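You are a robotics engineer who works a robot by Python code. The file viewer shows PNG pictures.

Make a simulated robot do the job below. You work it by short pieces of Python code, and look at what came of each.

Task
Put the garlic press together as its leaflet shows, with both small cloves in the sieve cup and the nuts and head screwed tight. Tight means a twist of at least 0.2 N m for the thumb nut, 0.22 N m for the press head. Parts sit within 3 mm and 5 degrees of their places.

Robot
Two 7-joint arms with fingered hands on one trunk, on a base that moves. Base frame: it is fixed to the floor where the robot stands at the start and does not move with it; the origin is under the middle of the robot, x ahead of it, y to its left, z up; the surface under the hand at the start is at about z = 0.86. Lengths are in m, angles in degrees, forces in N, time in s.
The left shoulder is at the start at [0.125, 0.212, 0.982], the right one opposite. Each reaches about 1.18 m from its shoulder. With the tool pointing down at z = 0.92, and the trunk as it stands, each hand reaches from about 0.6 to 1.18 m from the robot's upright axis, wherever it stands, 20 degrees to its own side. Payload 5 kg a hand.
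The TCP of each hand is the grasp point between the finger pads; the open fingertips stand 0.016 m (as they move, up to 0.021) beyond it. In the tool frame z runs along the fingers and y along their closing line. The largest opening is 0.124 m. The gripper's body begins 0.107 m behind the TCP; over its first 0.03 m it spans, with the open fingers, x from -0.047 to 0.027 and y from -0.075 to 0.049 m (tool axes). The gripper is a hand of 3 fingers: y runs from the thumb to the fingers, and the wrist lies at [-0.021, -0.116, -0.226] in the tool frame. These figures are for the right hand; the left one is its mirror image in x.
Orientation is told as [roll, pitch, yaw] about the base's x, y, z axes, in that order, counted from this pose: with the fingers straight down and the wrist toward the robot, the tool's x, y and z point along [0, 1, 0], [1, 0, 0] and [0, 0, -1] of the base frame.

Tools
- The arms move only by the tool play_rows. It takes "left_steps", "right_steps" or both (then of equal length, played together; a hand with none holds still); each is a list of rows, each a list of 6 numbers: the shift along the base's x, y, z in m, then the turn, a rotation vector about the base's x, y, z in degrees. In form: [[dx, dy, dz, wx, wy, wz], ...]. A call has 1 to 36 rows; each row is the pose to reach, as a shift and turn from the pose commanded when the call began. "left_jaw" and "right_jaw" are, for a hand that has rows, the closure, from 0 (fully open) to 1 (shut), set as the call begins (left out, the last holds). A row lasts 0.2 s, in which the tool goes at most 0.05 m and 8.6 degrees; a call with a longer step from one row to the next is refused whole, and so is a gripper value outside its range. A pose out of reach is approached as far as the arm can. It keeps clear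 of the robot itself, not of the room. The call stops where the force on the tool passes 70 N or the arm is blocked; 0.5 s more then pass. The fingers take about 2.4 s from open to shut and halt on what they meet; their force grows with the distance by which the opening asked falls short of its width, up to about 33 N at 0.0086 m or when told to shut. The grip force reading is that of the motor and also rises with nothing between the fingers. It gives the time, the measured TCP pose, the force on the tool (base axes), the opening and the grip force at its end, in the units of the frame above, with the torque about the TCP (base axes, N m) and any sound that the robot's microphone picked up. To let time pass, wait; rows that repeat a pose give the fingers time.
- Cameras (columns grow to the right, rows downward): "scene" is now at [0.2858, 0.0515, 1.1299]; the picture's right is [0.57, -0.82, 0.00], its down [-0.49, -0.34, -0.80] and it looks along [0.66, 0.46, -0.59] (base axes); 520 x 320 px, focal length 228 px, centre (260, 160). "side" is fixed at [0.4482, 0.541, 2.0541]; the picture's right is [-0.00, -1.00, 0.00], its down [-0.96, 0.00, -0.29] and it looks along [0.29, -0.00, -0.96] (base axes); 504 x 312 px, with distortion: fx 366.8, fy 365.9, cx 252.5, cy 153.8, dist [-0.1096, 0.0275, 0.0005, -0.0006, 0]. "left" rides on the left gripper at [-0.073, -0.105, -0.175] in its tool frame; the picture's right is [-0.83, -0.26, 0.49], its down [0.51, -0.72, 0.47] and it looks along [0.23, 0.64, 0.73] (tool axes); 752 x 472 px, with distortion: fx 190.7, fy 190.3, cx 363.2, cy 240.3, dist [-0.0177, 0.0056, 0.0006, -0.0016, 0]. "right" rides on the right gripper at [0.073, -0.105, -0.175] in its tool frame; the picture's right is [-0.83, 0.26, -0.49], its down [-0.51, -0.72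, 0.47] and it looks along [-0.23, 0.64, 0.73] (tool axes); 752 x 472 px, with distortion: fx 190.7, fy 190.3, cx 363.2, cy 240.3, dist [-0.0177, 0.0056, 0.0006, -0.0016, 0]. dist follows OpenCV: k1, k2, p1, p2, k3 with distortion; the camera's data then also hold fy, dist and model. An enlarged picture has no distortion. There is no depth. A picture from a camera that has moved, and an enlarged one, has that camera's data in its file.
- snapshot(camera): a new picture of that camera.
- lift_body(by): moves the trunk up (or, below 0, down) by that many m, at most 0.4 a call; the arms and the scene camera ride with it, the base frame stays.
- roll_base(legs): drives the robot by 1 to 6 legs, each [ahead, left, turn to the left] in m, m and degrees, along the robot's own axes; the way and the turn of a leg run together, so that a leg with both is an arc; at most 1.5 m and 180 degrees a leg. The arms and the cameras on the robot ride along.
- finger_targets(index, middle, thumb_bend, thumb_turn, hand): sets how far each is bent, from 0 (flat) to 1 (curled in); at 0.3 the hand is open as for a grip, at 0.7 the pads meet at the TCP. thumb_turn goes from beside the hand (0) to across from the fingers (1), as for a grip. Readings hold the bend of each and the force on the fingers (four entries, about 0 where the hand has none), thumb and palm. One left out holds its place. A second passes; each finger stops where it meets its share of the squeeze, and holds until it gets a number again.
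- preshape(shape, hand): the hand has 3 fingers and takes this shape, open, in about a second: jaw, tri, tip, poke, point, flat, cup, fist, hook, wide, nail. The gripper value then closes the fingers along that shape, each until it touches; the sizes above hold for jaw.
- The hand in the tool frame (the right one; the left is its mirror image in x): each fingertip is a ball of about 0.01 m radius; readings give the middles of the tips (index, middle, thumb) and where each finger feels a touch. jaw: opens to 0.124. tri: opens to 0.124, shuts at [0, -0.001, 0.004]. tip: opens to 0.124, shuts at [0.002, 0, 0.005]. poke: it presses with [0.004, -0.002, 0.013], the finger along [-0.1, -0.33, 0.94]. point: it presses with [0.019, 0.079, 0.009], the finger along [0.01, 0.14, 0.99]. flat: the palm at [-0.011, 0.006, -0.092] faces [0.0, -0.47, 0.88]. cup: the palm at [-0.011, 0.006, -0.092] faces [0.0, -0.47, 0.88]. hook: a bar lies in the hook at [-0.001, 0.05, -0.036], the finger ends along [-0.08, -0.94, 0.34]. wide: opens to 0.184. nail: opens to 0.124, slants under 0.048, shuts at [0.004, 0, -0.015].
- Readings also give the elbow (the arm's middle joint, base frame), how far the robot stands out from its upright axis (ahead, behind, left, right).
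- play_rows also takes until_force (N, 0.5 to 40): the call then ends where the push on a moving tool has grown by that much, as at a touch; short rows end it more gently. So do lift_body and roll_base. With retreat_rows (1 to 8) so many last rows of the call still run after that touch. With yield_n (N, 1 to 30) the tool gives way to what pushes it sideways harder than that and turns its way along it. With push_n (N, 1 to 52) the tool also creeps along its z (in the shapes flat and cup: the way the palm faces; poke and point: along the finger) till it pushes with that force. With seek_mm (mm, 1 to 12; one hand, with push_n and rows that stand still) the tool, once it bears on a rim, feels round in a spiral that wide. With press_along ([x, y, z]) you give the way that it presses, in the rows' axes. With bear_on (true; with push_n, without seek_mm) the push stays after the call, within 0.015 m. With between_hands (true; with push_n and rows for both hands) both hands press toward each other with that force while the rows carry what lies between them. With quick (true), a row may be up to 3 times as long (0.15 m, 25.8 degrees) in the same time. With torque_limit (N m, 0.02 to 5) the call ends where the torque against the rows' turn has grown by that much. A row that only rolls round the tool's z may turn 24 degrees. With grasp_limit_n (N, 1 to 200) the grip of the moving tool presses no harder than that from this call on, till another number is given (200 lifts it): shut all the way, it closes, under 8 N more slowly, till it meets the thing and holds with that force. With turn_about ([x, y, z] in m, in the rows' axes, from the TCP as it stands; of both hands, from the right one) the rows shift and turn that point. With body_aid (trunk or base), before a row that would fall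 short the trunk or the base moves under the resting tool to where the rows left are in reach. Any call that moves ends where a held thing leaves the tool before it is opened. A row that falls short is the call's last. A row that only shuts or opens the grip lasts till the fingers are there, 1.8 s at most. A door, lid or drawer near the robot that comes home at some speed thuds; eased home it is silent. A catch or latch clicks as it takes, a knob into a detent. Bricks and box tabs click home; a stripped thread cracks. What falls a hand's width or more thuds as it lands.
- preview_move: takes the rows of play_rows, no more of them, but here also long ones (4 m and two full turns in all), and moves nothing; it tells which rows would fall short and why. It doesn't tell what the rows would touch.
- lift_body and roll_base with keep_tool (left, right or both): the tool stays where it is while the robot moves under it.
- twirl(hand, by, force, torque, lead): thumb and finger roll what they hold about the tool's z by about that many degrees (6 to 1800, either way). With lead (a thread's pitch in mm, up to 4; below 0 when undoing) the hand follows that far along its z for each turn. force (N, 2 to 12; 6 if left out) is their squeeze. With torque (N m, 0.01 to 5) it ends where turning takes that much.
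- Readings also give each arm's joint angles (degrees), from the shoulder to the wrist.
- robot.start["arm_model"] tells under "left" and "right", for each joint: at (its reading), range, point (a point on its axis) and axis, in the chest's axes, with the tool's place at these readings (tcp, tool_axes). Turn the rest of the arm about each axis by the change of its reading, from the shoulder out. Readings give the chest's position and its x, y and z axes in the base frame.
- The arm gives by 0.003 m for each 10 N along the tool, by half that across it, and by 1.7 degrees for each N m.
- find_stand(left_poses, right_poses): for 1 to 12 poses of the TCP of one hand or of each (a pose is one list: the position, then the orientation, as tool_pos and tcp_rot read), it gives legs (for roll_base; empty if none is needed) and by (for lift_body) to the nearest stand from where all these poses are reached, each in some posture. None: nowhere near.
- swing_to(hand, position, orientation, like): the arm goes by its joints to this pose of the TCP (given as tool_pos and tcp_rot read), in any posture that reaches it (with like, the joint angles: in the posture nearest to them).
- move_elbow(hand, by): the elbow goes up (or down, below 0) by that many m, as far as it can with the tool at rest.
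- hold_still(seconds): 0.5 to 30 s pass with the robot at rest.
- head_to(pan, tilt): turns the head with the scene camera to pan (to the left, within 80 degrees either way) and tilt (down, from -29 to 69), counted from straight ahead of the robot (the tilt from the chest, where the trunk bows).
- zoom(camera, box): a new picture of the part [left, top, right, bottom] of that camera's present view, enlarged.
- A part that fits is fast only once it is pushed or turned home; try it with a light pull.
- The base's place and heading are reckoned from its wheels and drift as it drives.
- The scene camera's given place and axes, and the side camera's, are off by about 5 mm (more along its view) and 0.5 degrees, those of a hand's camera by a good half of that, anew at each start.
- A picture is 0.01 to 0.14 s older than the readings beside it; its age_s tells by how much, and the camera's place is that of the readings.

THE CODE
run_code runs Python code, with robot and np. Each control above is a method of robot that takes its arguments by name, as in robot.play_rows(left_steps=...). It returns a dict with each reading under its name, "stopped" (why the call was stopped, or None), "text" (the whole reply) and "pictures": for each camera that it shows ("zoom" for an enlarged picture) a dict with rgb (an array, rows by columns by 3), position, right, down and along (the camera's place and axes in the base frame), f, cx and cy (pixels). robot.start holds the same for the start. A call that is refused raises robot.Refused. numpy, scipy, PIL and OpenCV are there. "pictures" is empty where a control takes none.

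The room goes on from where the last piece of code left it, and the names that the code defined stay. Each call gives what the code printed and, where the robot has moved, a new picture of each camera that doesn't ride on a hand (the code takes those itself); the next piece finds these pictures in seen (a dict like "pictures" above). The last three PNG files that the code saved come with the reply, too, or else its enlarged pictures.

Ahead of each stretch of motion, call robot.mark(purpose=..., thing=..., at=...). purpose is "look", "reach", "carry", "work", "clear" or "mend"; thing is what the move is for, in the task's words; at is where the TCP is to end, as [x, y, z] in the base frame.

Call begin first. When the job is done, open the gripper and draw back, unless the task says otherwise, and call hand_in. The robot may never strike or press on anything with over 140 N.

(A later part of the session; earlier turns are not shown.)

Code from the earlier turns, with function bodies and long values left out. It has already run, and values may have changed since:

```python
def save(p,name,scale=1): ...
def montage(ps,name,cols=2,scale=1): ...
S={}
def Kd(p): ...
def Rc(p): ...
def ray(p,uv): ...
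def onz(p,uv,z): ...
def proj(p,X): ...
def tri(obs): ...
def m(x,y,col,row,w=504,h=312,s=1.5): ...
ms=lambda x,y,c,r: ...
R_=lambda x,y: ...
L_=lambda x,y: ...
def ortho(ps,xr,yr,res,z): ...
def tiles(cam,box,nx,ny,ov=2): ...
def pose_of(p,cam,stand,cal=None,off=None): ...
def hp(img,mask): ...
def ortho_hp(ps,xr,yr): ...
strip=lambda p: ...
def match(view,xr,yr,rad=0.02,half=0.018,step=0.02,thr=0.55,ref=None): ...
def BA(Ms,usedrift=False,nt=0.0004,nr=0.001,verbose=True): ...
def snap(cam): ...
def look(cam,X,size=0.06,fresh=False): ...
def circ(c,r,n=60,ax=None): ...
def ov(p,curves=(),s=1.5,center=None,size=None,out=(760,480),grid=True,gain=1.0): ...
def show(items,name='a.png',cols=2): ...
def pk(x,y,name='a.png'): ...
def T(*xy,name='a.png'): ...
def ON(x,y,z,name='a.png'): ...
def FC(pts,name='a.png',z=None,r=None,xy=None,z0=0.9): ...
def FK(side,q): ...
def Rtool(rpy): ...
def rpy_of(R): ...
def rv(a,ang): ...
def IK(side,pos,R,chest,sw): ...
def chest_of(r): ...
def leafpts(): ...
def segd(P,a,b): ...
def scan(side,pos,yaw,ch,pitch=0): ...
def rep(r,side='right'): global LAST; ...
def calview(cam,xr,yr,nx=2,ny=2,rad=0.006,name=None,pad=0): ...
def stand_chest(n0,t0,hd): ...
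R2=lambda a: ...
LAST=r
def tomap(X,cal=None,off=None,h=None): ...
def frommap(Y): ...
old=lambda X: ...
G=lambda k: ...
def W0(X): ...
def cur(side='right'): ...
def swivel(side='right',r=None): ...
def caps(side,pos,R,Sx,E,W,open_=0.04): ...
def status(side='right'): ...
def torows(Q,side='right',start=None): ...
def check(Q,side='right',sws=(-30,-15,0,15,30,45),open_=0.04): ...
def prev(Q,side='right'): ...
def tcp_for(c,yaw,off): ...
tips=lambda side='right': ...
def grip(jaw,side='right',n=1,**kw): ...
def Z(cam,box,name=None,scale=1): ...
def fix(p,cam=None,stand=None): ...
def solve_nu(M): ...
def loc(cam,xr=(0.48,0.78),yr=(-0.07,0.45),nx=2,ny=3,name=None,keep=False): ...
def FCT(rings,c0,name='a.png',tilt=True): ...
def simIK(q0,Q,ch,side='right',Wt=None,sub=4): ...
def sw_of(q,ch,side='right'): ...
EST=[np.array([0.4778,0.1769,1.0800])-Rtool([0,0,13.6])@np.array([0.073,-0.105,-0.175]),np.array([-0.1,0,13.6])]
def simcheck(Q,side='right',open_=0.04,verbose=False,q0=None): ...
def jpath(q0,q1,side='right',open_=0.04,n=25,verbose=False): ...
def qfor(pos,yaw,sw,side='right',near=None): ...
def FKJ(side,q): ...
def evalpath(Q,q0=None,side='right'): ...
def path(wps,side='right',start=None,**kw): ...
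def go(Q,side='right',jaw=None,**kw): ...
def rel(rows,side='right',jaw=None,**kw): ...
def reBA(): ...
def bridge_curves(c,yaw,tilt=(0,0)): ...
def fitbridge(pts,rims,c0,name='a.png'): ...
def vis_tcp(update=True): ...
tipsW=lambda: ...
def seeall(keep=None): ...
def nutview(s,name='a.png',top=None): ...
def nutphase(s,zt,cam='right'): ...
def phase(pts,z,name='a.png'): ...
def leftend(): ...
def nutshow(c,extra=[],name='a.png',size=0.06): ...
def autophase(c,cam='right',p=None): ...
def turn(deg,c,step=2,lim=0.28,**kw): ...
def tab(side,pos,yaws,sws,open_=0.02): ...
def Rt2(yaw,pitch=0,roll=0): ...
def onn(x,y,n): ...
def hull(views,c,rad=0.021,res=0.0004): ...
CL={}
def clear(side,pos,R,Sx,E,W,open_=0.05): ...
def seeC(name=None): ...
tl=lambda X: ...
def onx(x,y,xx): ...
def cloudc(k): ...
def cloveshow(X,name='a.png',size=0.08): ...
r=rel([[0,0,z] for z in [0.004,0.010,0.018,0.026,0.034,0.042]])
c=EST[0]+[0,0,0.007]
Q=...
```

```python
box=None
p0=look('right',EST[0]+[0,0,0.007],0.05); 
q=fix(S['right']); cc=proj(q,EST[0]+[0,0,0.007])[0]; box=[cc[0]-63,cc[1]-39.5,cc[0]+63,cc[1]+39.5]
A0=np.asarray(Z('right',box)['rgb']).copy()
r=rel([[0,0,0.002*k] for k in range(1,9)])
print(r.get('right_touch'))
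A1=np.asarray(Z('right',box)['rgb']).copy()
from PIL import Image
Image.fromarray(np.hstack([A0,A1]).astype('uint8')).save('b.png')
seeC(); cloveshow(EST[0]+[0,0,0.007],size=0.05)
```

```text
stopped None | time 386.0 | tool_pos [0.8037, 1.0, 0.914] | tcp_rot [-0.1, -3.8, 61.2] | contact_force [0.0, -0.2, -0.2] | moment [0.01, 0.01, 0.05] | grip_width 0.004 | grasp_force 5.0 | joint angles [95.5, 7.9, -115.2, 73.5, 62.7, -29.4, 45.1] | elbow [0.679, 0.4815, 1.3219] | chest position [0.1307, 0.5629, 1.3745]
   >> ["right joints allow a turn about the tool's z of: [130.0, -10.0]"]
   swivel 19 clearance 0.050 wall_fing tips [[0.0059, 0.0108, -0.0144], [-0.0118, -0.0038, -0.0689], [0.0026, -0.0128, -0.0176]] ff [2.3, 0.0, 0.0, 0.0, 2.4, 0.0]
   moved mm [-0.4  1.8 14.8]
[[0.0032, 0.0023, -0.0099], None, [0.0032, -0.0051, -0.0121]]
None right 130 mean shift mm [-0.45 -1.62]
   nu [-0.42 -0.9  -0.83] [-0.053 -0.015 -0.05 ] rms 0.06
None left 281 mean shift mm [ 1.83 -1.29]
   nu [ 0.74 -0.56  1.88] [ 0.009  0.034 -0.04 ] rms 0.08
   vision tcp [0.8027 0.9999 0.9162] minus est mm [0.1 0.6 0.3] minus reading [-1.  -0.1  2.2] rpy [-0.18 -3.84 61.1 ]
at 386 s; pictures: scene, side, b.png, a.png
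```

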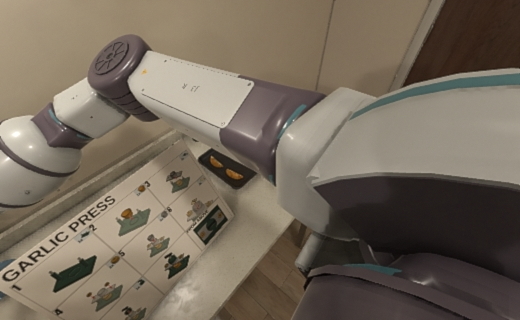

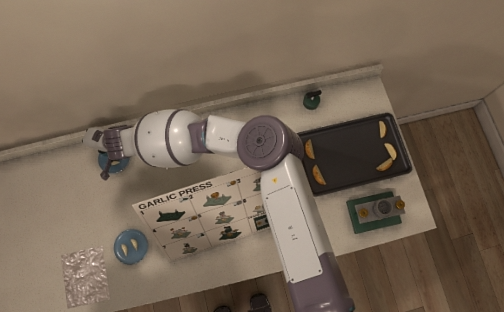

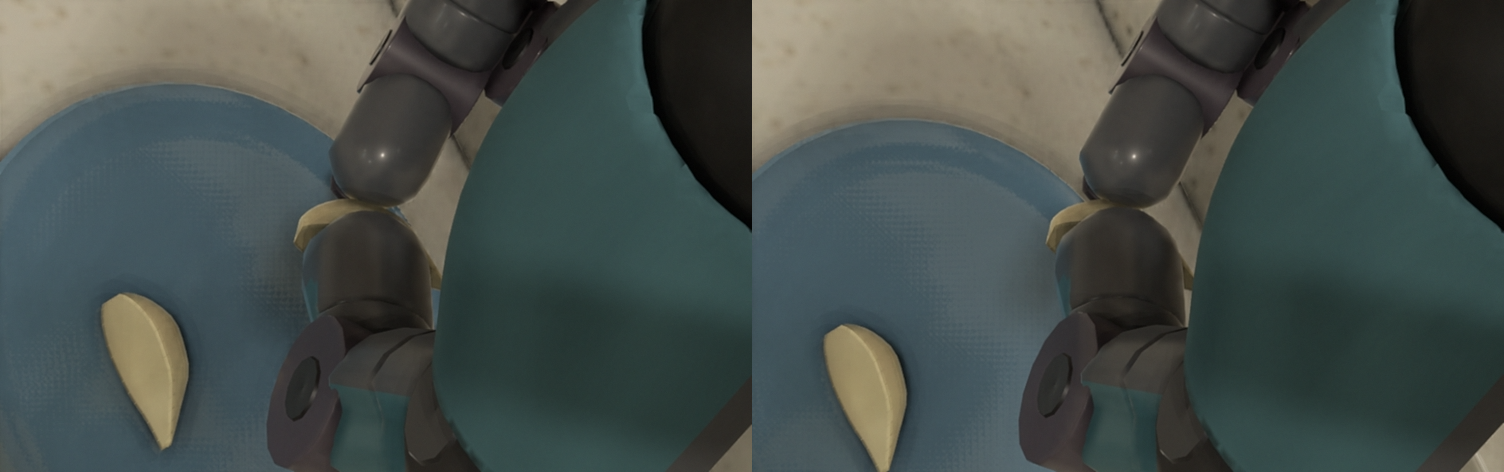

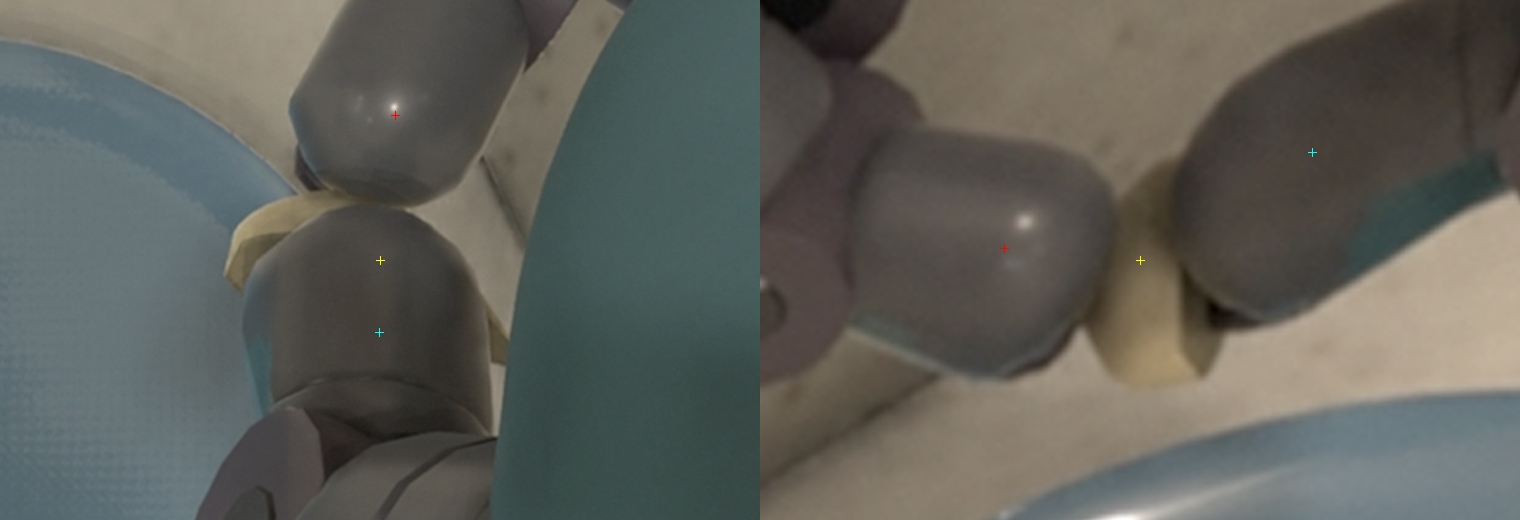

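```python
print(G('st'),G('bt'))
stc=np.array([0.5979,0.1281,0.9785])
for yw,ym in [(60,72),(50,68),(35,65)]:
    tgt=tcp_for(stc+[0,0,0.016],yw,[0.002,-0.0015-0.004,0])
    Q=path([((0.803,0.995,1.0),62),((0.812,0.95,1.09),65),((0.845,0.72,1.15),73),((0.86,0.40,1.13),84),((0.72,0.17,1.08),ym),(tgt+[0.012,0.002,0.028],yw+2),(tgt,yw)])
    print(yw,tgt);qs=simcheck(Q,open_=0.015)
```

```text
[0.5982 0.1277 0.9787] [0.5976 0.1281 0.9684]
60 [0.6024 0.1319 0.9945]
rows 31 sw [20, 20, 21, 20, 20, 19, 18, 17, 16, 14, 13, 11, 10, 9, 7, 6, 6, 5, 5, 4, 4, 4, 3, 3, 3, 3, 4, 5, 8, 10, 10] 
  min clear 0.048 wall_fing row 3 margins [ 58.  28.  32.  23.  44.  53. 116.] min|q6| 30.0 max step [3. 5. 3. 4. 6. 4. 7.] end [ 101.  119. -111.  121.  109.  -47.  -53.]
50 [0.603  0.131  0.9945]
rows 31 sw [20, 20, 21, 20, 20, 19, 18, 17, 16, 14, 13, 11, 10, 9, 7, 6, 6, 5, 5, 4, 4, 4, 3, 3, 3, 3, 4, 6, 8, 10, 11] 
  min clear 0.048 wall_fing row 3 margins [ 58.  26.  32.  20.  44.  54. 118.] min|q6| 30.0 max step [3. 6. 3. 4. 6. 5. 7.] end [ 100.  121. -111.  124.  102.  -42.  -40.]
35 [0.6036 0.1296 0.9945]
rows 32 sw [20, 20, 21, 20, 20, 19, 18, 17, 16, 14, 13, 12, 10, 9, 8, 7, 6, 5, 5, 4, 4, 4, 3, 3, 3, 3, 4, 5, 7, 10, 12, 13] 
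  min clear 0.048 wall_fing row 3 margins [ 58.  25.  32.  16.  44.  54. 119.] min|q6| 30.0 max step [3. 6. 3. 4. 7. 5. 8.] end [  98.  122. -111.  128.   86.  -36.  -15.]
at 386 s; pictures: none, as the robot has not moved
```

```python
yw=55
tgt=tcp_for(stc+[0,0,0.014],yw,[0.002,-0.0015-0.003,0])
Q=path([((0.803,0.995,1.0),62),((0.812,0.95,1.09),65),((0.845,0.72,1.15),73),((0.86,0.40,1.13),84),((0.72,0.17,1.08),70),(tgt+[0.012,0.002,0.028],yw+2),(tgt,yw)])
qs=simcheck(Q,open_=0.015)
robot.mark(purpose='carry',thing='small clove',at=[float(a) for a in tgt])
r=go(Q); print(r.get('right_touch'))
seeall()
show([ov(look(c,stc,0.09),[circ(stc,0.0255),circ(stc,0.0207),[EST[0]]],center=stc,size=0.09,out=(760,520),gain=1.3) for c in ['right','scene']],'a.png',2)
```

```text
rows 31 sw [20, 20, 21, 20, 20, 19, 18, 17, 16, 14, 13, 11, 10, 9, 7, 6, 6, 5, 5, 4, 4, 4, 3, 3, 3, 3, 4, 6, 8, 10, 11] 
  min clear 0.048 wall_fing row 3 margins [ 58.  27.  32.  21.  44.  54. 117.] min|q6| 30.0 max step [3. 5. 3. 4. 6. 4. 7.] end [ 100.  120. -112.  123.  106.  -44.  -47.]
stopped None | time 392.5 | tool_pos [0.6038, 0.1318, 0.9918] | tcp_rot [0.3, 0.0, 54.9] | contact_force [0.5, -0.4, 0.2] | moment [0.01, 0.0, -0.02] | grip_width 0.0035 | grasp_force 5.0 | joint angles [100.8, 119.8, -111.4, 122.8, 105.4, -44.2, -46.7] | elbow [0.154, -0.1067, 1.3487] | chest position [0.1324, 0.5623, 1.3729]
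   >> ["right joints allow a turn about the tool's z of: [170.0, -170.0]"]
   swivel 11 clearance 0.243 leaf_fing tips [[0.0061, 0.011, -0.0148], [-0.0118, -0.0038, -0.0689], [0.0026, -0.0128, -0.0176]] ff [3.6, 0.0, 0.0, 0.1, 3.5, 0.0]
   reading - est mm [ 1.7  1.2 -0.7]
[[0.0021, 0.0038, -0.0077], None, [0.003, -0.0049, -0.0109]]
None right 102 mean shift mm [0.64 0.32]
   nu [0.73 0.46 0.34] [-0.049  0.004  0.054] rms 0.08
None scene 169 mean shift mm [ 0.73 -0.01]
   nu [ 0.8  -0.24 -0.21] [ 0.004 -0.002  0.012] rms 0.07
at 392 s; pictures: scene, side, a.png
```

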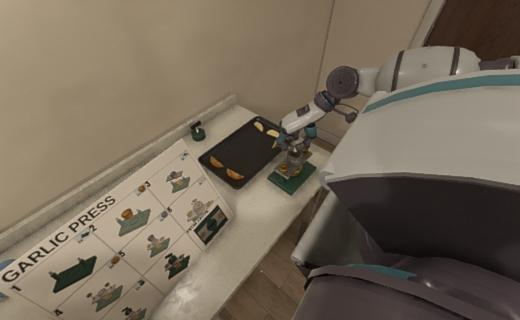

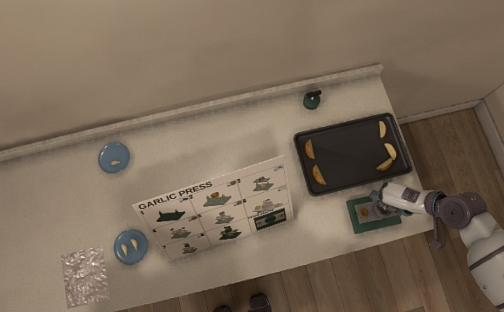

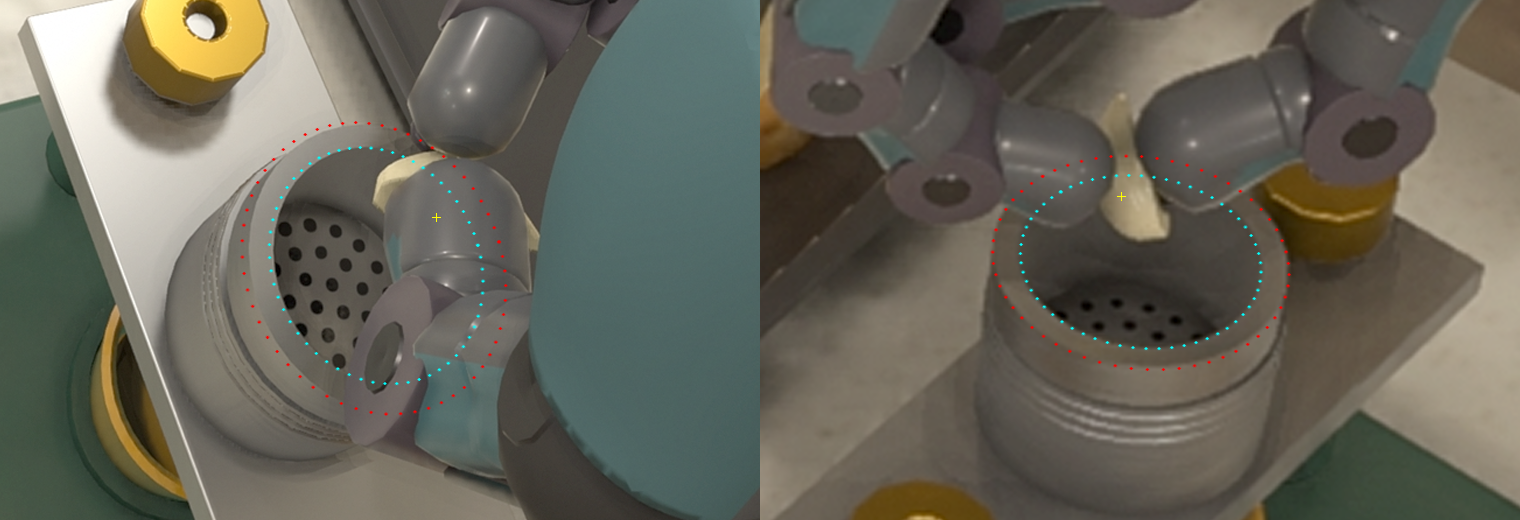

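```python
a=T((381,200),(1152,230)); b=T((541,256),(1120,95))
print(a,b)
for X in (a,b):
    X=np.array(X[0] if isinstance(X,tuple) else X); print(Rtool(EST[1]).T@(X-EST[0]), (X-stc), np.linalg.norm((X-stc)[:2]))
vis_tcp()
```

```text
(array([0.591 , 0.134 , 0.9952]), array([0.13, 0.13])) (array([0.6155, 0.1199, 0.9997]), array([0.03, 0.03]))
[ 0.011  -0.0036 -0.0027] [-0.0069  0.0059  0.0167] 0.009051625213262417
[-0.0171 -0.0011 -0.0072] [ 0.0176 -0.0082  0.0212] 0.0193809148082257
   vision tcp [0.6036 0.1323 0.9926] minus est mm [1.5 1.7 0.1] minus reading [-0.2  0.5  0.8] rpy [ 0.2   0.03 54.96]
at 392 s; pictures: none, as the robot has not moved
```

```python
tgt=tcp_for(stc+[0,0,0.0],55,[-0.0027,-0.002-0.003,0]); print(tgt,EST[0])
robot.mark(purpose='carry',thing='small clove',at=[float(a) for a in tgt])
Q=path([(tgt,55)],v=0.008)
r=go(Q,until_force=2.0); print(r.get('right_touch'))
if r['stopped'] is None:
    robot.mark(purpose='clear',thing='small clove',at=[float(a) for a in tgt])
    r=grip(0.83,n=2); print(r.get('right_touch'))
seeall()
show([ov(look(c,stc,0.09),[],center=stc,size=0.09,out=(760,520),gain=1.3) for c in ['right','scene']],'a.png',2)
```

```text
[0.5986 0.1337 0.9785] [0.6036 0.1323 0.9926]
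stopped None | time 393.8 | tool_pos [0.5978, 0.1336, 0.9774] | tcp_rot [0.2, 0.0, 54.9] | contact_force [0.2, 0.5, -0.3] | moment [-0.01, 0.02, -0.01] | grip_width 0.0035 | grasp_force 4.6 | joint angles [100.3, 119.8, -113.2, 122.8, 105.1, -42.3, -47.6] | elbow [0.154, -0.1094, 1.352] | chest position [0.1314, 0.562, 1.3733]
   >> ["right joints allow a turn about the tool's z of: [170.0, -170.0]"]
   swivel 12 clearance 0.239 leaf_fing tips [[0.0061, 0.011, -0.0148], [-0.0118, -0.0038, -0.0689], [0.0026, -0.0128, -0.0176]] ff [3.6, 0.0, 0.0, 0.0, 3.5, 0.0]
   reading - est mm [-0.8 -0.1 -1.1]
[[0.0019, 0.0038, -0.0077], None, [0.003, -0.0054, -0.0112]]
stopped None | time 395.1 | tool_pos [0.5977, 0.1336, 0.9775] | tcp_rot [0.2, 0.0, 54.9] | contact_force [-0.1, 0.5, -0.2] | moment [-0.05, 0.0, 0.0] | grip_width 0.0202 | grasp_force 0.0 | joint angles [100.3, 119.8, -113.2, 122.8, 105.0, -42.4, -47.6] | elbow [0.154, -0.1094, 1.352] | chest position [0.1314, 0.562, 1.3733]
   >> ["right joints allow a turn about the tool's z of: [170.0, -170.0]"]
   swivel 12 clearance 0.232 leaf_fing tips [[0.0052, 0.021, -0.0137], [-0.0123, -0.0048, -0.0567], [0.0034, -0.0222, -0.0176]] ff [0.0, 0.0, 0.0, 0.0, 0.1, 0.0]
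None
None right 101 mean shift mm [-0.22 -0.32]
   nu [ 0.43  0.56 -0.57] [-0.078  0.057  0.031] rms 0.07
None scene 168 mean shift mm [ 0.72 -0.05]
   nu [ 0.63 -0.38 -0.07] [ 0.015 -0.007  0.014] rms 0.07
at 395 s; pictures: scene, side, a.png
```

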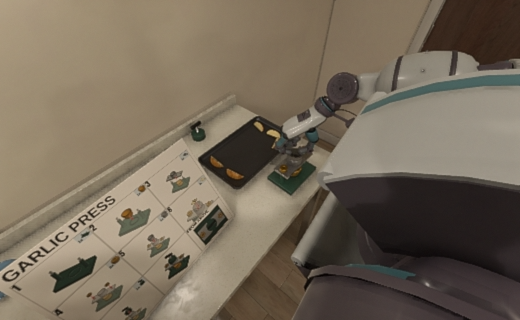

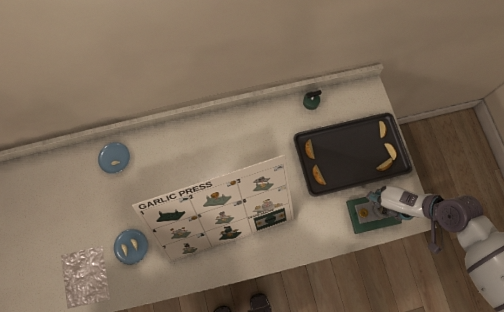

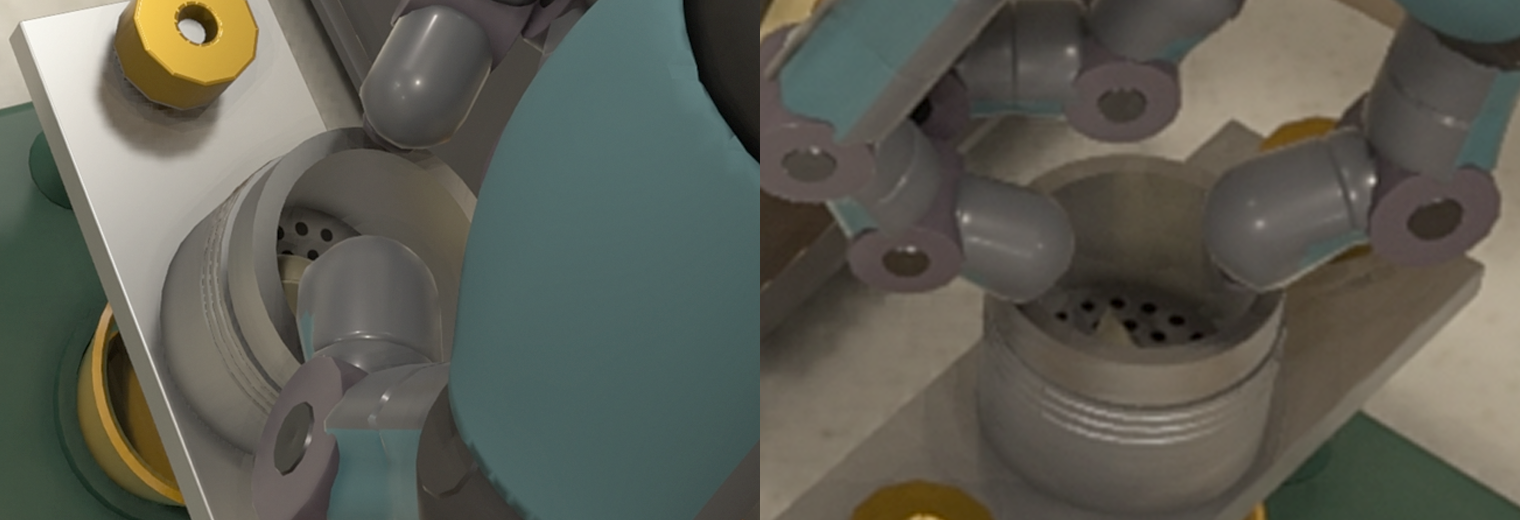

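```python
loc('left',(0.5,0.95),(0.7,1.25),2,2); snap('side')
c2=CL['c2']['c']
show([ov(look(c,c2,0.08),[[c2],circ((0.7915,0.9945,0.8725),0.055)],center=c2,size=0.08,out=(760,520),gain=1.3) for c in ['side','left']],'a.png',2)
```

```text
None left 296 mean shift mm [ 1.74 -1.24]
   nu [ 0.61 -0.56  1.93] [ 0.015  0.034 -0.036] rms 0.08
at 395 s; pictures: a.png
```

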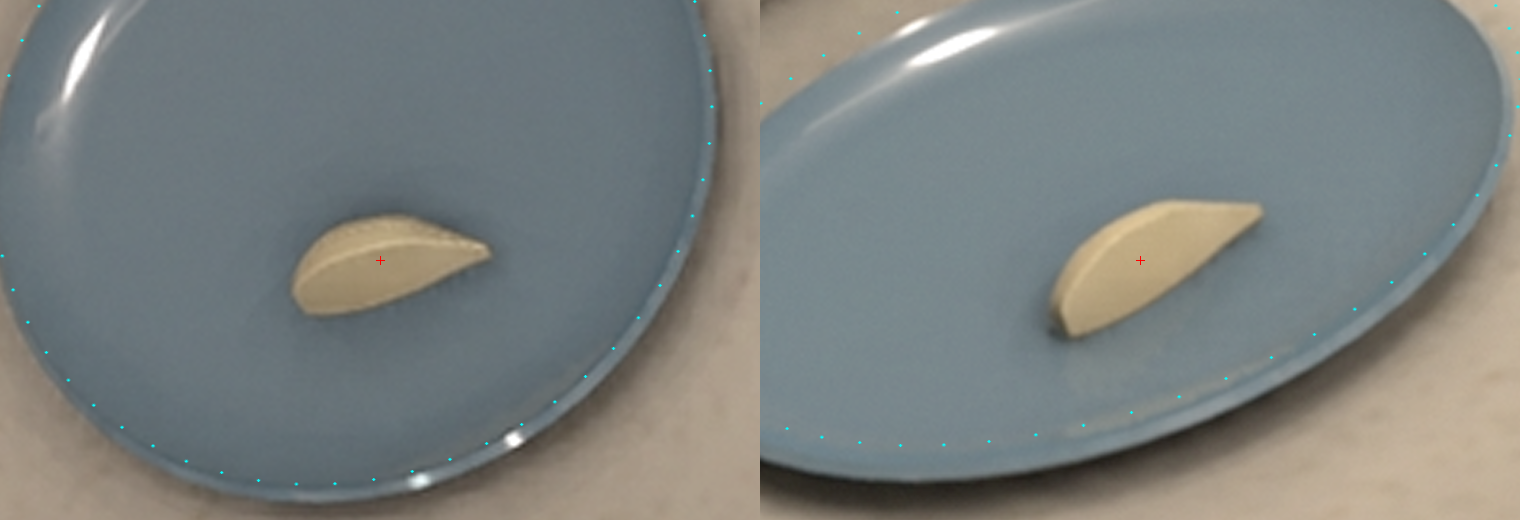

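```python
ch=chest_of(LAST)
pos=np.array([0.773,0.990,0.8595])
sws=(10,20,30,40,50,60)
print(sws)
tab('right',pos,[[ro,pi,yw] for yw in (17,30,40) for pi in (-2,2) for ro in (-20,-10,0,10,20)],sws,open_=0.012)
```

```text
(10, 20, 30, 40, 50, 60)
right [-20, -2, 17]  -0.028bar -78 -0.018bar -75 -0.009bar -70 0.000bar -65 0.009bar -60 0.018bar   x
right [-10, -2, 17]  -0.021bar -72 -0.011bar -67 -0.005bar -63 -0.000bar -58 0.005bar -52 0.010bar   x
right [0, -2, 17]  -0.020bar -64 -0.009bar -59 -0.003bar -55 0.001bar -50 0.004bar -44 0.006bar   x
right [10, -2, 17]  -0.023bar -55 -0.011bar -51 -0.004bar -47 -0.000bar -42 0.003bar -37 0.005bar   x
right [20, -2, 17]  -0.031bar -47 -0.017bar -43 -0.009bar -39 -0.004bar -35 -0.002bar -32 -0.000bar   x
right [-20, 2, 17]  -0.018bar -77 -0.008bar -73 0.001bar -69 0.010bar -64 0.018bar -59 0.025bar   x
right [-10, 2, 17]  -0.010bar -70 0.000bar -66 0.007bar -61 0.012bar -56 0.016bar -51 0.021bar   x
right [0, 2, 17]  -0.009bar -63 0.003bar -58 0.010bar -53 0.014bar -48 0.016bar -42 0.018bar   x
right [10, 2, 17]  -0.013bar -54 0.000bar -50 0.008bar -45 0.012bar -40 0.015bar -34 0.017bar   x
right [20, 2, 17]  -0.021bar -45 -0.007bar -41 0.002bar -37 0.007bar -32 0.010bar -28 0.012bar   x
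right [-20, -2, 30]  -0.029bar -71 -0.020bar -68 -0.013bar -63 -0.007bar -58 -0.000bar -53 0.006bar   x
right [-10, -2, 30]  -0.020bar -64 -0.010bar -59 -0.004bar -55 -0.000bar -50 0.003bar -45 0.005bar   x
right [0, -2, 30]  -0.016bar -55 -0.004bar -51 0.003bar -46 0.007bar -41 0.010bar -36 0.012bar   x
right [10, -2, 30]  -0.017bar -46 -0.003bar -41 0.006bar -37 0.010bar -32 0.013bar -28 0.015bar   x
right [20, -2, 30]  -0.023bar -36 -0.006bar -32 0.004bar -28 0.011bar -24 0.014bar -21 0.015bar   x
right [-20, 2, 30]  -0.019bar -71 -0.009bar -67 -0.002bar -62 0.004bar -57 0.010bar -52 0.016bar   x
right [-10, 2, 30]  -0.010bar -63 0.002bar -59 0.008bar -54 0.012bar -49 0.015bar -43 0.017bar   x
right [0, 2, 30]  -0.006bar -55 0.007bar -50 0.015bar -45 0.019bar -40 0.022bar -34 0.024bar   x
right [10, 2, 30]  -0.007bar -45 0.008bar -41 0.017bar -36 0.022bar -31 0.025bar -25 0.027bar   x
right [20, 2, 30]  -0.013bar -36 0.004bar -31 0.015bar -26 0.022bar -21 0.025bar -17 0.027bar   x
right [-20, -2, 40]  -0.029bar -65 -0.020bar -61 -0.014bar -57 -0.010bar -52 -0.006bar -47 -0.002bar   x
right [-10, -2, 40]  -0.018bar -57 -0.007bar -53 -0.001bar -48 0.003bar -43 0.006bar -38 0.008bar   x
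right [0, -2, 40]  -0.012bar -48 0.001bar -43 0.009bar -39 0.014bar -34 0.017bar -29 0.018bar   x
right [10, -2, 40]  -0.011bar -38 0.004bar -33 0.014bar -29 0.021bar -24 0.024bar -20 0.025bar   x
right [20, -2, 40]  -0.016bar -28 0.002bar -23 0.015bar -18 0.023bar -14 0.027bar -11 0.029bar   x
right [-20, 2, 40]  -0.019bar -65 -0.009bar -61 -0.003bar -56 0.001bar -51 0.006bar -46 0.010bar   x
right [-10, 2, 40]  -0.008bar -57 0.004bar -53 0.011bar -48 0.015bar -42 0.018bar -37 0.019bar   x
right [0, 2, 40]  -0.002bar -48 0.012bar -43 0.020bar -38 0.025bar -33 0.028bar -28 0.030bar   x
right [10, 2, 40]  -0.002bar -39 0.014bar -34 0.025bar -29 0.031bar -23 0.035bar -18 0.036bar   x
right [20, 2, 40]  -0.007bar -30 0.011bar -24 0.024bar -19 0.033bar -13 0.037bar  -8 0.040bar   x
at 395 s; pictures: none, as the robot has not moved
```

```python
sws=(20,25,30,35,40,45)
print(sws)
tab('right',pos,[[ro,pi,yw] for yw in (40,45,50,55,60) for pi in (-2,) for ro in (0,5,10)],sws,open_=0.012)
tab('right',np.array([0.8015,1.0003,0.8593]),[[0,-3.8,61]],(19,),open_=0.012)
hov=np.array([0.773,0.990,0.885])
for ym in (76,60,50):
    Q=path([(EST[0]+[0.012,0.003,0.045],57),((0.72,0.18,1.08),(55+ym)/2),((0.86,0.40,1.13),max(ym,62)+6),((0.835,0.72,1.15),ym),((0.778,0.97,1.06),50),(hov,[4,-2,45])],v=0.046)
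    qs=simcheck(Q,open_=0.015)
```

```text
(20, 25, 30, 35, 40, 45)
right [0, -2, 40]  0.001bar -43 0.006bar -41 0.009bar -39 0.012bar -36 0.014bar -34 0.015bar -32
right [5, -2, 40]  0.003bar -38 0.008bar -36 0.012bar -34 0.015bar -31 0.018bar -29 0.019bar -27
right [10, -2, 40]  0.004bar -33 0.010bar -31 0.014bar -29 0.018bar -26 0.021bar -24 0.022bar -22
right [0, -2, 45]  0.004bar -40 0.009bar -37 0.013bar -35 0.016bar -33 0.018bar -30 0.019bar -28
right [5, -2, 45]  0.007bar -35 0.012bar -32 0.016bar -30 0.020bar -28 0.022bar -25 0.024bar -23
right [10, -2, 45]  0.008bar -30 0.014bar -27 0.019bar -25 0.023bar -22 0.026bar -20 0.028bar -18
right [0, -2, 50]  0.007bar -36 0.012bar -34 0.017bar -31 0.020bar -29 0.022bar -26 0.024bar -24
right [5, -2, 50]  0.010bar -31 0.016bar -29 0.021bar -26 0.024bar -24 0.027bar -21 0.029bar -19
right [10, -2, 50]  0.012bar -26 0.018bar -24 0.023bar -21 0.028bar -19 0.031bar -16 0.033bar -14
right [0, -2, 55]  0.011bar -32 0.016bar -30 0.020bar -27 0.024bar -25 0.026bar -23 0.028bar -20
right [5, -2, 55]  0.014bar -28 0.020bar -25 0.025bar -23 0.029bar -20 0.032bar -17 0.034bar -15
right [10, -2, 55]  0.015bar -23 0.022bar -21 0.028bar -18 0.032bar -15 0.036bar -12 0.039bar -10
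right [0, -2, 60]  0.014bar -29 0.020bar -27 0.025bar -24 0.028bar -21 0.031bar -19 0.033bar -16
right [5, -2, 60]  0.017bar -25 0.024bar -22 0.029bar -19 0.033bar -17 0.037bar -14 0.039bar -11
right [10, -2, 60]  0.019bar -21 0.026bar -18 0.032bar -15 0.037bar -12 0.041bar  -9 0.044bar  -6
right [0, -3.8, 61]  0.019bar -26
rows 30 sw [11, 9, 6, 5, 4, 3, 3, 3, 3, 4, 4, 4, 5, 5, 6, 7, 8, 10, 11, 13, 15, 17, 19, 20, 20, 19, 19, 18, 17, 17] 
  min clear 0.016 leaf_barrel row 30 margins [58. 27. 33. 21. 46. 56. 99.] min|q6| 39.0 max step [ 4.  6.  4.  4.  6.  4. 12.] end [  93.    8. -114.   78.   48.  -39.   73.]
rows 30 sw [11, 9, 6, 5, 4, 3, 3, 3, 3, 3, 3, 3, 4, 4, 5, 6, 7, 8, 9, 9, 10, 11, 11, 11, 11, 11, 10, 9, 8, 8] 
  min clear 0.003 leaf_barrel row 30 margins [ 61.  27.  35.  21.  56.  61. 105.] min|q6| 43.0 max step [4. 5. 4. 3. 4. 4. 7.] end [  88.   10. -107.   78.   46.  -43.   67.]
rows 30 sw [11, 9, 6, 5, 4, 3, 3, 3, 3, 3, 3, 3, 3, 4, 5, 6, 7, 7, 8, 8, 9, 9, 9, 9, 9, 9, 8, 7, 6, 6] 
  min clear -0.000 leaf_barrel row 30 margins [ 62.  27.  35.  21.  56.  61. 106.] min|q6| 43.0 max step [ 4.  6.  4.  4.  6.  4. 11.] end [  87.   10. -105.   78.   46.  -44.   66.]
at 395 s; pictures: none, as the robot has not moved
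```

```python
E2=[4,1,41]
g2=np.array([0.773,0.9901,0.8635])-Rtool(E2)@np.array([0.003,-0.001,-0.004]); print(g2)
hov=g2+[0,0,0.04]
for ya,ym,yb in ((88,84,62),(92,90,70),(80,76,55)):
    Q=path([(EST[0]+[0.012,0.003,0.045],57),((0.72,0.18,1.08),72),((0.87,0.40,1.13),ya),((0.845,0.72,1.15),ym),((0.780,0.965,1.06),yb),(hov,E2)],v=0.046)
    qs=simcheck(Q,open_=0.015)
tab('right',hov,[E2],(10,15,20,25,30,35,40),open_=0.012)
tab('right',g2,[E2],(10,15,20,25,30,35,40),open_=0.012)
```

```text
[0.7755 0.9887 0.8593]
rows 30 sw [11, 9, 6, 4, 3, 3, 3, 3, 4, 4, 5, 5, 5, 6, 7, 7, 8, 10, 11, 13, 15, 17, 20, 23, 26, 27, 26, 25, 24, 24] 
  min clear 0.037 leaf_barrel row 30 margins [58. 27. 27. 21. 42. 52. 96.] min|q6| 35.0 max step [ 4.  6.  4.  5.  8.  5. 15.] end [  98.    6. -120.   78.   56.  -39.   76.]
rows 30 sw [11, 9, 6, 4, 3, 3, 3, 4, 4, 4, 5, 5, 5, 6, 7, 7, 8, 9, 11, 12, 14, 17, 20, 24, 28, 31, 31, 29, 28, 28] 
  min clear 0.040 leaf_barrel row 30 margins [58. 27. 23. 21. 40. 50. 93.] min|q6| 30.0 max step [ 4.  6.  5.  5. 10.  5. 17.] end [ 100.    4. -123.   78.   57.  -37.   79.]
rows 30 sw [11, 9, 6, 4, 3, 3, 3, 3, 4, 4, 4, 5, 5, 6, 7, 8, 9, 10, 11, 13, 15, 17, 19, 20, 21, 21, 20, 19, 19, 19] 
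  min clear 0.033 leaf_barrel row 30 margins [58. 27. 32. 21. 46. 55. 99.] min|q6| 40.0 max step [ 4.  6.  4.  4.  7.  5. 11.] end [  95.    7. -115.   78.   54.  -42.   73.]
right [4, 1, 41]  0.021bar -46 0.029bar -43 0.034bar -41 0.038bar -38 0.042bar -35 0.045bar -33 0.048bar -30
right [4, 1, 41]  -0.003bar -44 0.006bar -41 0.012bar -39 0.017bar -36 0.022bar -34 0.025bar -31 0.027bar -28
at 395 s; pictures: none, as the robot has not moved
```

```python
Q=path([(EST[0]+[0.012,0.003,0.045],57),((0.72,0.18,1.08),72),((0.87,0.40,1.13),88),((0.845,0.72,1.15),86),((0.780,0.965,1.06),65),(hov,E2)],v=0.046)
qs=simcheck(Q,open_=0.015)
robot.mark(purpose='reach',thing='second small clove',at=[float(a) for a in g2])
r=go(Q,jaw=0.85)
seeC(); cloveshow(CL['c2']['c'],size=0.1)
show([ov(look('side',stc,0.07),[],center=stc,size=0.07,out=(760,520),gain=1.3),ov(look('scene',stc,0.07),[],center=stc,size=0.07,out=(760,520),gain=1.3)],'b.png',2)
```

```text
rows 30 sw [11, 9, 6, 4, 3, 3, 3, 3, 4, 4, 5, 5, 5, 6, 7, 7, 8, 9, 10, 12, 14, 17, 20, 23, 26, 28, 27, 26, 25, 25] 
  min clear 0.038 leaf_barrel row 30 margins [58. 27. 26. 21. 42. 52. 95.] min|q6| 34.0 max step [ 4.  6.  4.  5.  9.  5. 15.] end [  98.    5. -121.   78.   56.  -39.   77.]
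stopped None | time 401.6 | tool_pos [0.7746, 0.9872, 0.8995] | tcp_rot [3.9, 0.8, 41.3] | contact_force [1.1, 0.1, -0.1] | moment [0.02, 0.0, 0.01] | grip_width 0.0202 | grasp_force 0.1 | joint angles [96.1, 6.7, -116.8, 78.2, 54.1, -41.3, 74.4] | elbow [0.6769, 0.4919, 1.3272] | chest position [0.1312, 0.5615, 1.3717]
   >> ["right joints allow a turn about the tool's z of: [110.0, -20.0]"]
   swivel 20 clearance 0.033 leaf_barrel tips [[0.0048, 0.0202, -0.0144], [-0.0123, -0.0048, -0.0567], [0.0035, -0.0208, -0.0169]] ff [0.0, 0.0, 0.0, 0.0, 0.1, 0.0]
   reading - est mm [-0.9 -1.5  0.2]
None right 125 mean shift mm [-0.5  -0.28]
   nu [-0.4  -0.39 -0.06] [ 0.01  -0.002  0.078] rms 0.06
None left 277 mean shift mm [ 1.92 -1.28]
   nu [ 0.77 -0.55  2.02] [ 0.015  0.036 -0.043] rms 0.08
   vision tcp [0.7737 0.9871 0.8999] minus est mm [-1.8 -1.6  0.7] minus reading [-0.9 -0.1  0.4] rpy [ 3.77  0.76 41.25]
at 402 s; pictures: scene, side, a.png, b.png
```

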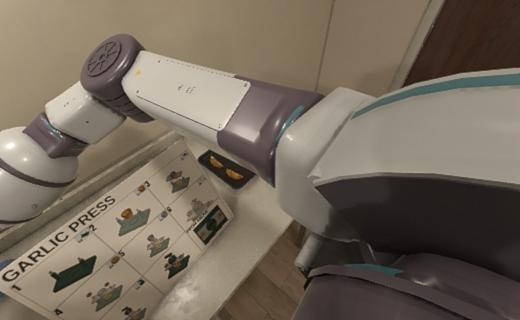

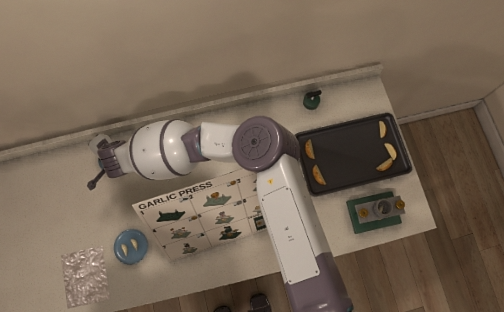

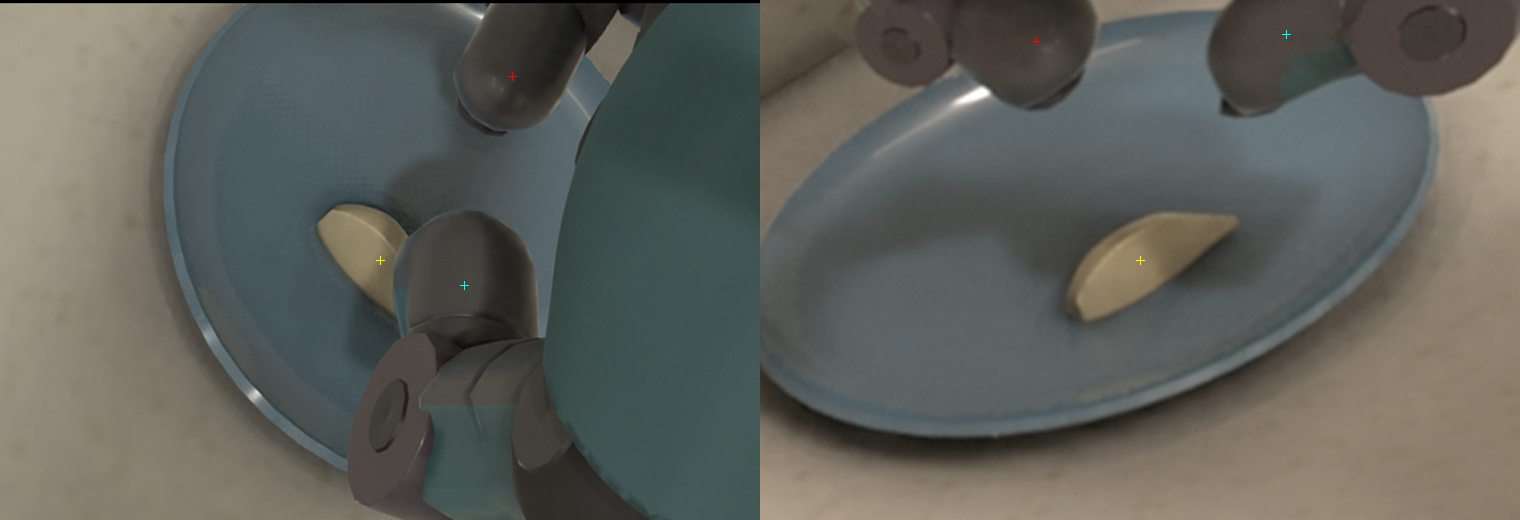

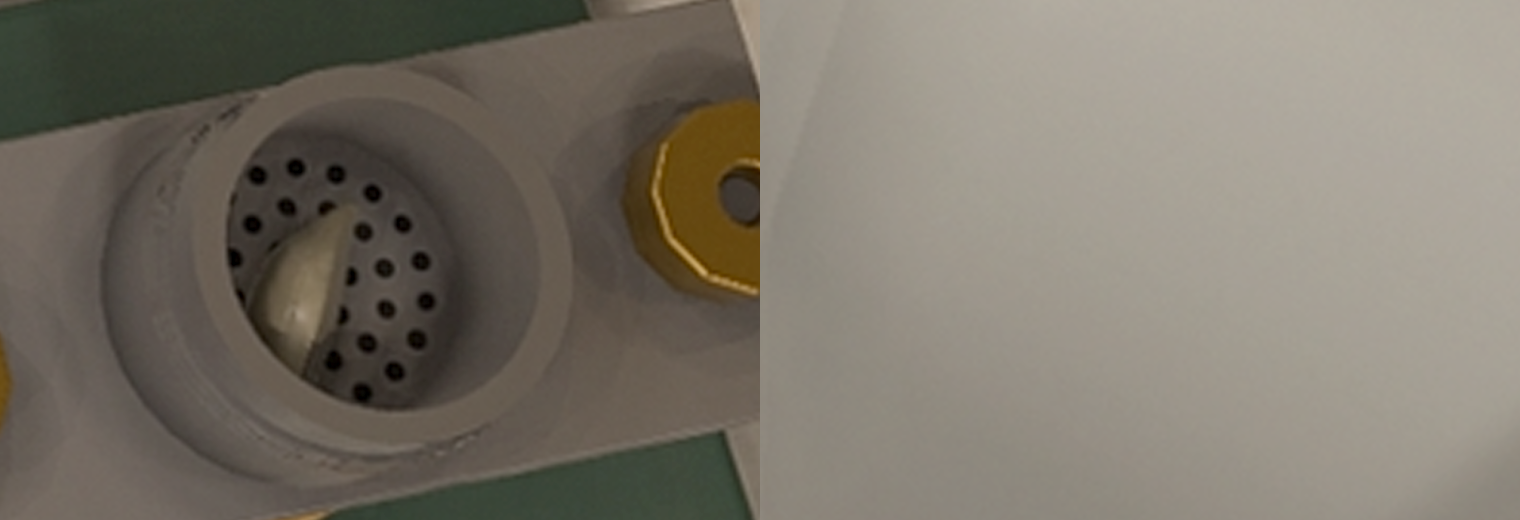

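```python
ch=chest_of(LAST)
for sw in (20,30,35,40):
    o,E,W=IK('right',EST[0],Rtool(EST[1]),ch,sw); print(sw,E)
o,E20,W=IK('right',EST[0],Rtool(EST[1]),ch,20);o,E36,W=IK('right',EST[0],Rtool(EST[1]),ch,36)
by=float(E36[2]-E20[2]); print(by)
r=robot.move_elbow(hand='right',by=round(by,3)); rep(r); status()
seeC()
Q=path([(g2+[0,0,0.006],E2)],v=0.015)
qs=simcheck(Q,open_=0.012)
```

```text
20 [0.6771 0.4915 1.3246]
30 [0.6724 0.5145 1.3639]
35 [0.6678 0.5275 1.3822]
40 [0.6617 0.5413 1.3994]
0.06110975573510258
stopped None | time 402.7 | tool_pos [0.7736, 0.9869, 0.8976] | tcp_rot [3.9, 0.8, 41.4] | contact_force [0.2, 0.0, 0.0] | moment [-0.01, 0.03, 0.0] | grip_width 0.0202 | grasp_force 0.1 | joint angles [104.0, 1.7, -129.6, 78.5, 58.0, -33.1, 84.0] | elbow [0.6703, 0.5315, 1.3815] | chest position [0.1319, 0.5618, 1.3732]
   swivel 36 clearance 0.044 leaf_barrel tips [[0.0048, 0.0202, -0.0144], [-0.0123, -0.0048, -0.0567], [0.0035, -0.0208, -0.0169]] ff [0.0, 0.0, 0.0, 0.1, 0.0, 0.0]
None right 121 mean shift mm [-1.    0.16]
   nu [-1.    0.53 -0.43] [-0.04  -0.032 -0.008] rms 0.06
None left 276 mean shift mm [ 1.61 -1.09]
   nu [ 0.54 -0.45  1.82] [ 0.013  0.031 -0.036] rms 0.08
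   vision tcp [0.7732 0.9867 0.8988] minus est mm [-0.5 -0.4 -1.2] minus reading [-0.4 -0.2  1.2] rpy [ 3.79  0.75 41.27]
rows 5 sw [35, 35, 35, 35, 35] 
  min clear 0.028 leaf_barrel row 5 margins [ 66.  24.  17.  66. 106.  82.  88.] min|q6| 32.0 max step [1. 0. 0. 1. 1. 0. 0.] end [ 101.    1. -130.   75.   56.  -32.   84.]
at 403 s; pictures: scene, side, 1303_zoom.png, 1304_zoom.png, 1305_zoom.png
```

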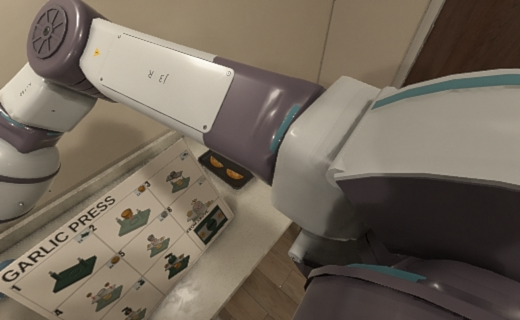

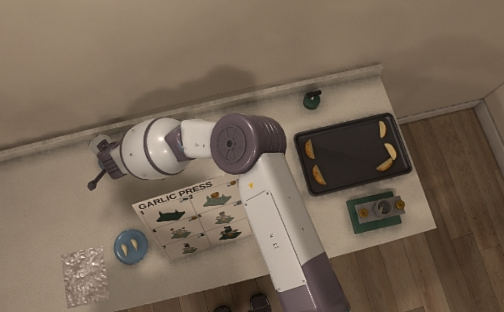

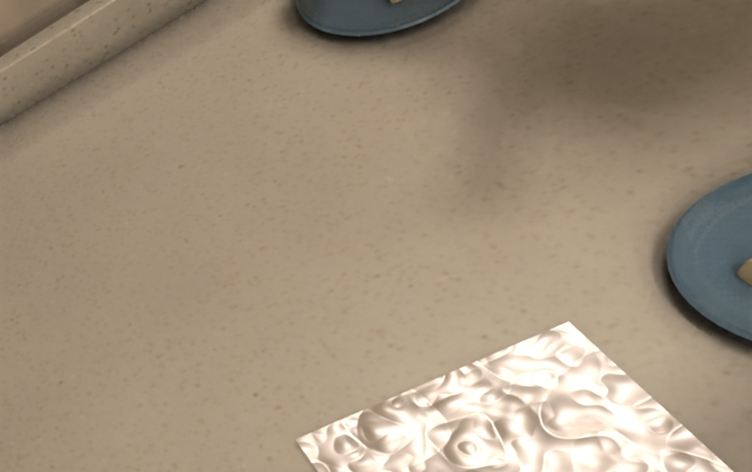

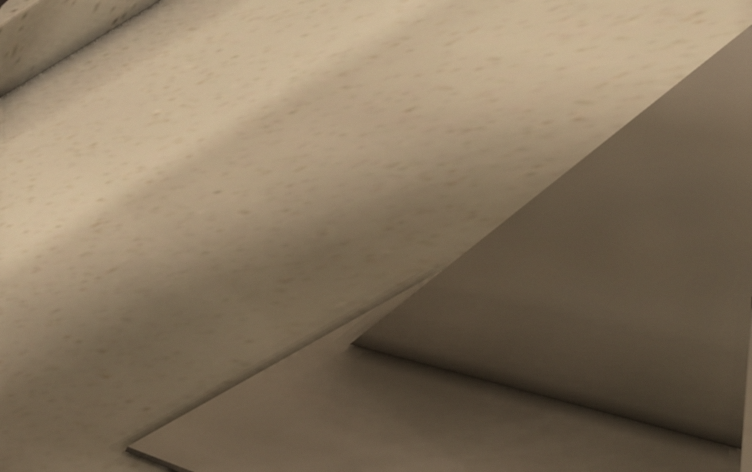

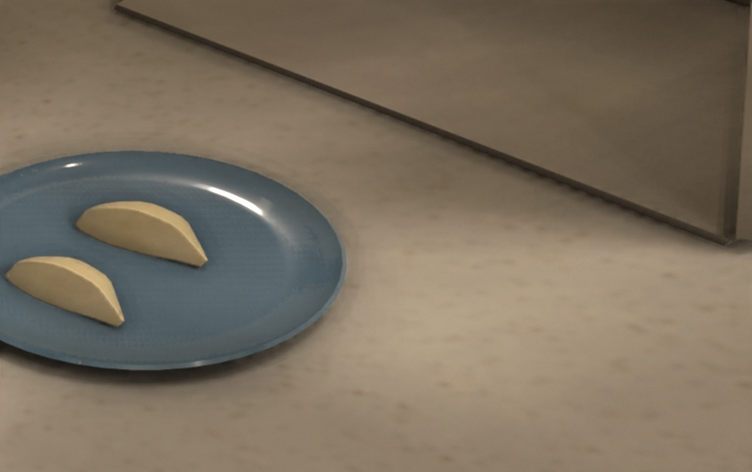

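```python
Q=path([(g2+[0,0,0.006],E2)],v=0.015)
r=go(Q,jaw=0.875,until_force=2.5); print(r.get('right_touch'))
seeC(); cloveshow(CL['c2']['c'],size=0.08)
```

```text
stopped None | time 404.7 | tool_pos [0.7771, 0.9883, 0.8654] | tcp_rot [4.1, 1.0, 41.1] | contact_force [0.3, 0.4, 0.6] | moment [0.02, 0.03, 0.01] | grip_width 0.0166 | grasp_force 0.1 | joint angles [96.3, 4.0, -122.4, 75.1, 54.3, -36.8, 78.2] | elbow [0.6705, 0.5147, 1.3242] | chest position [0.1315, 0.5622, 1.3733]
   >> ["right joints allow a turn about the tool's z of: [100.0, -20.0]"]
   swivel 26 clearance 0.022 leaf_barrel tips [[0.0051, 0.0181, -0.0153], [-0.0139, -0.0048, -0.0568], [0.003, -0.0195, -0.0167]] ff [0.1, 0.0, 0.0, 0.0, 0.1, 0.2]
   reading - est mm [ 1.6 -0.4  0.1]
None
None right 122 mean shift mm [ 0.32 -0.32]
   nu [ 0.47 -0.57 -0.55] [ 0.094 -0.003  0.016] rms 0.05
None left 275 mean shift mm [ 1.81 -1.18]
   nu [ 0.67 -0.57  1.9 ] [ 0.02   0.03  -0.038] rms 0.08
   vision tcp [0.7762 0.9886 0.8659] minus est mm [ 0.7 -0.1  0.7] minus reading [-0.9  0.3  0.5] rpy [ 3.99  0.97 40.96]
at 405 s; pictures: scene, side, a.png
```

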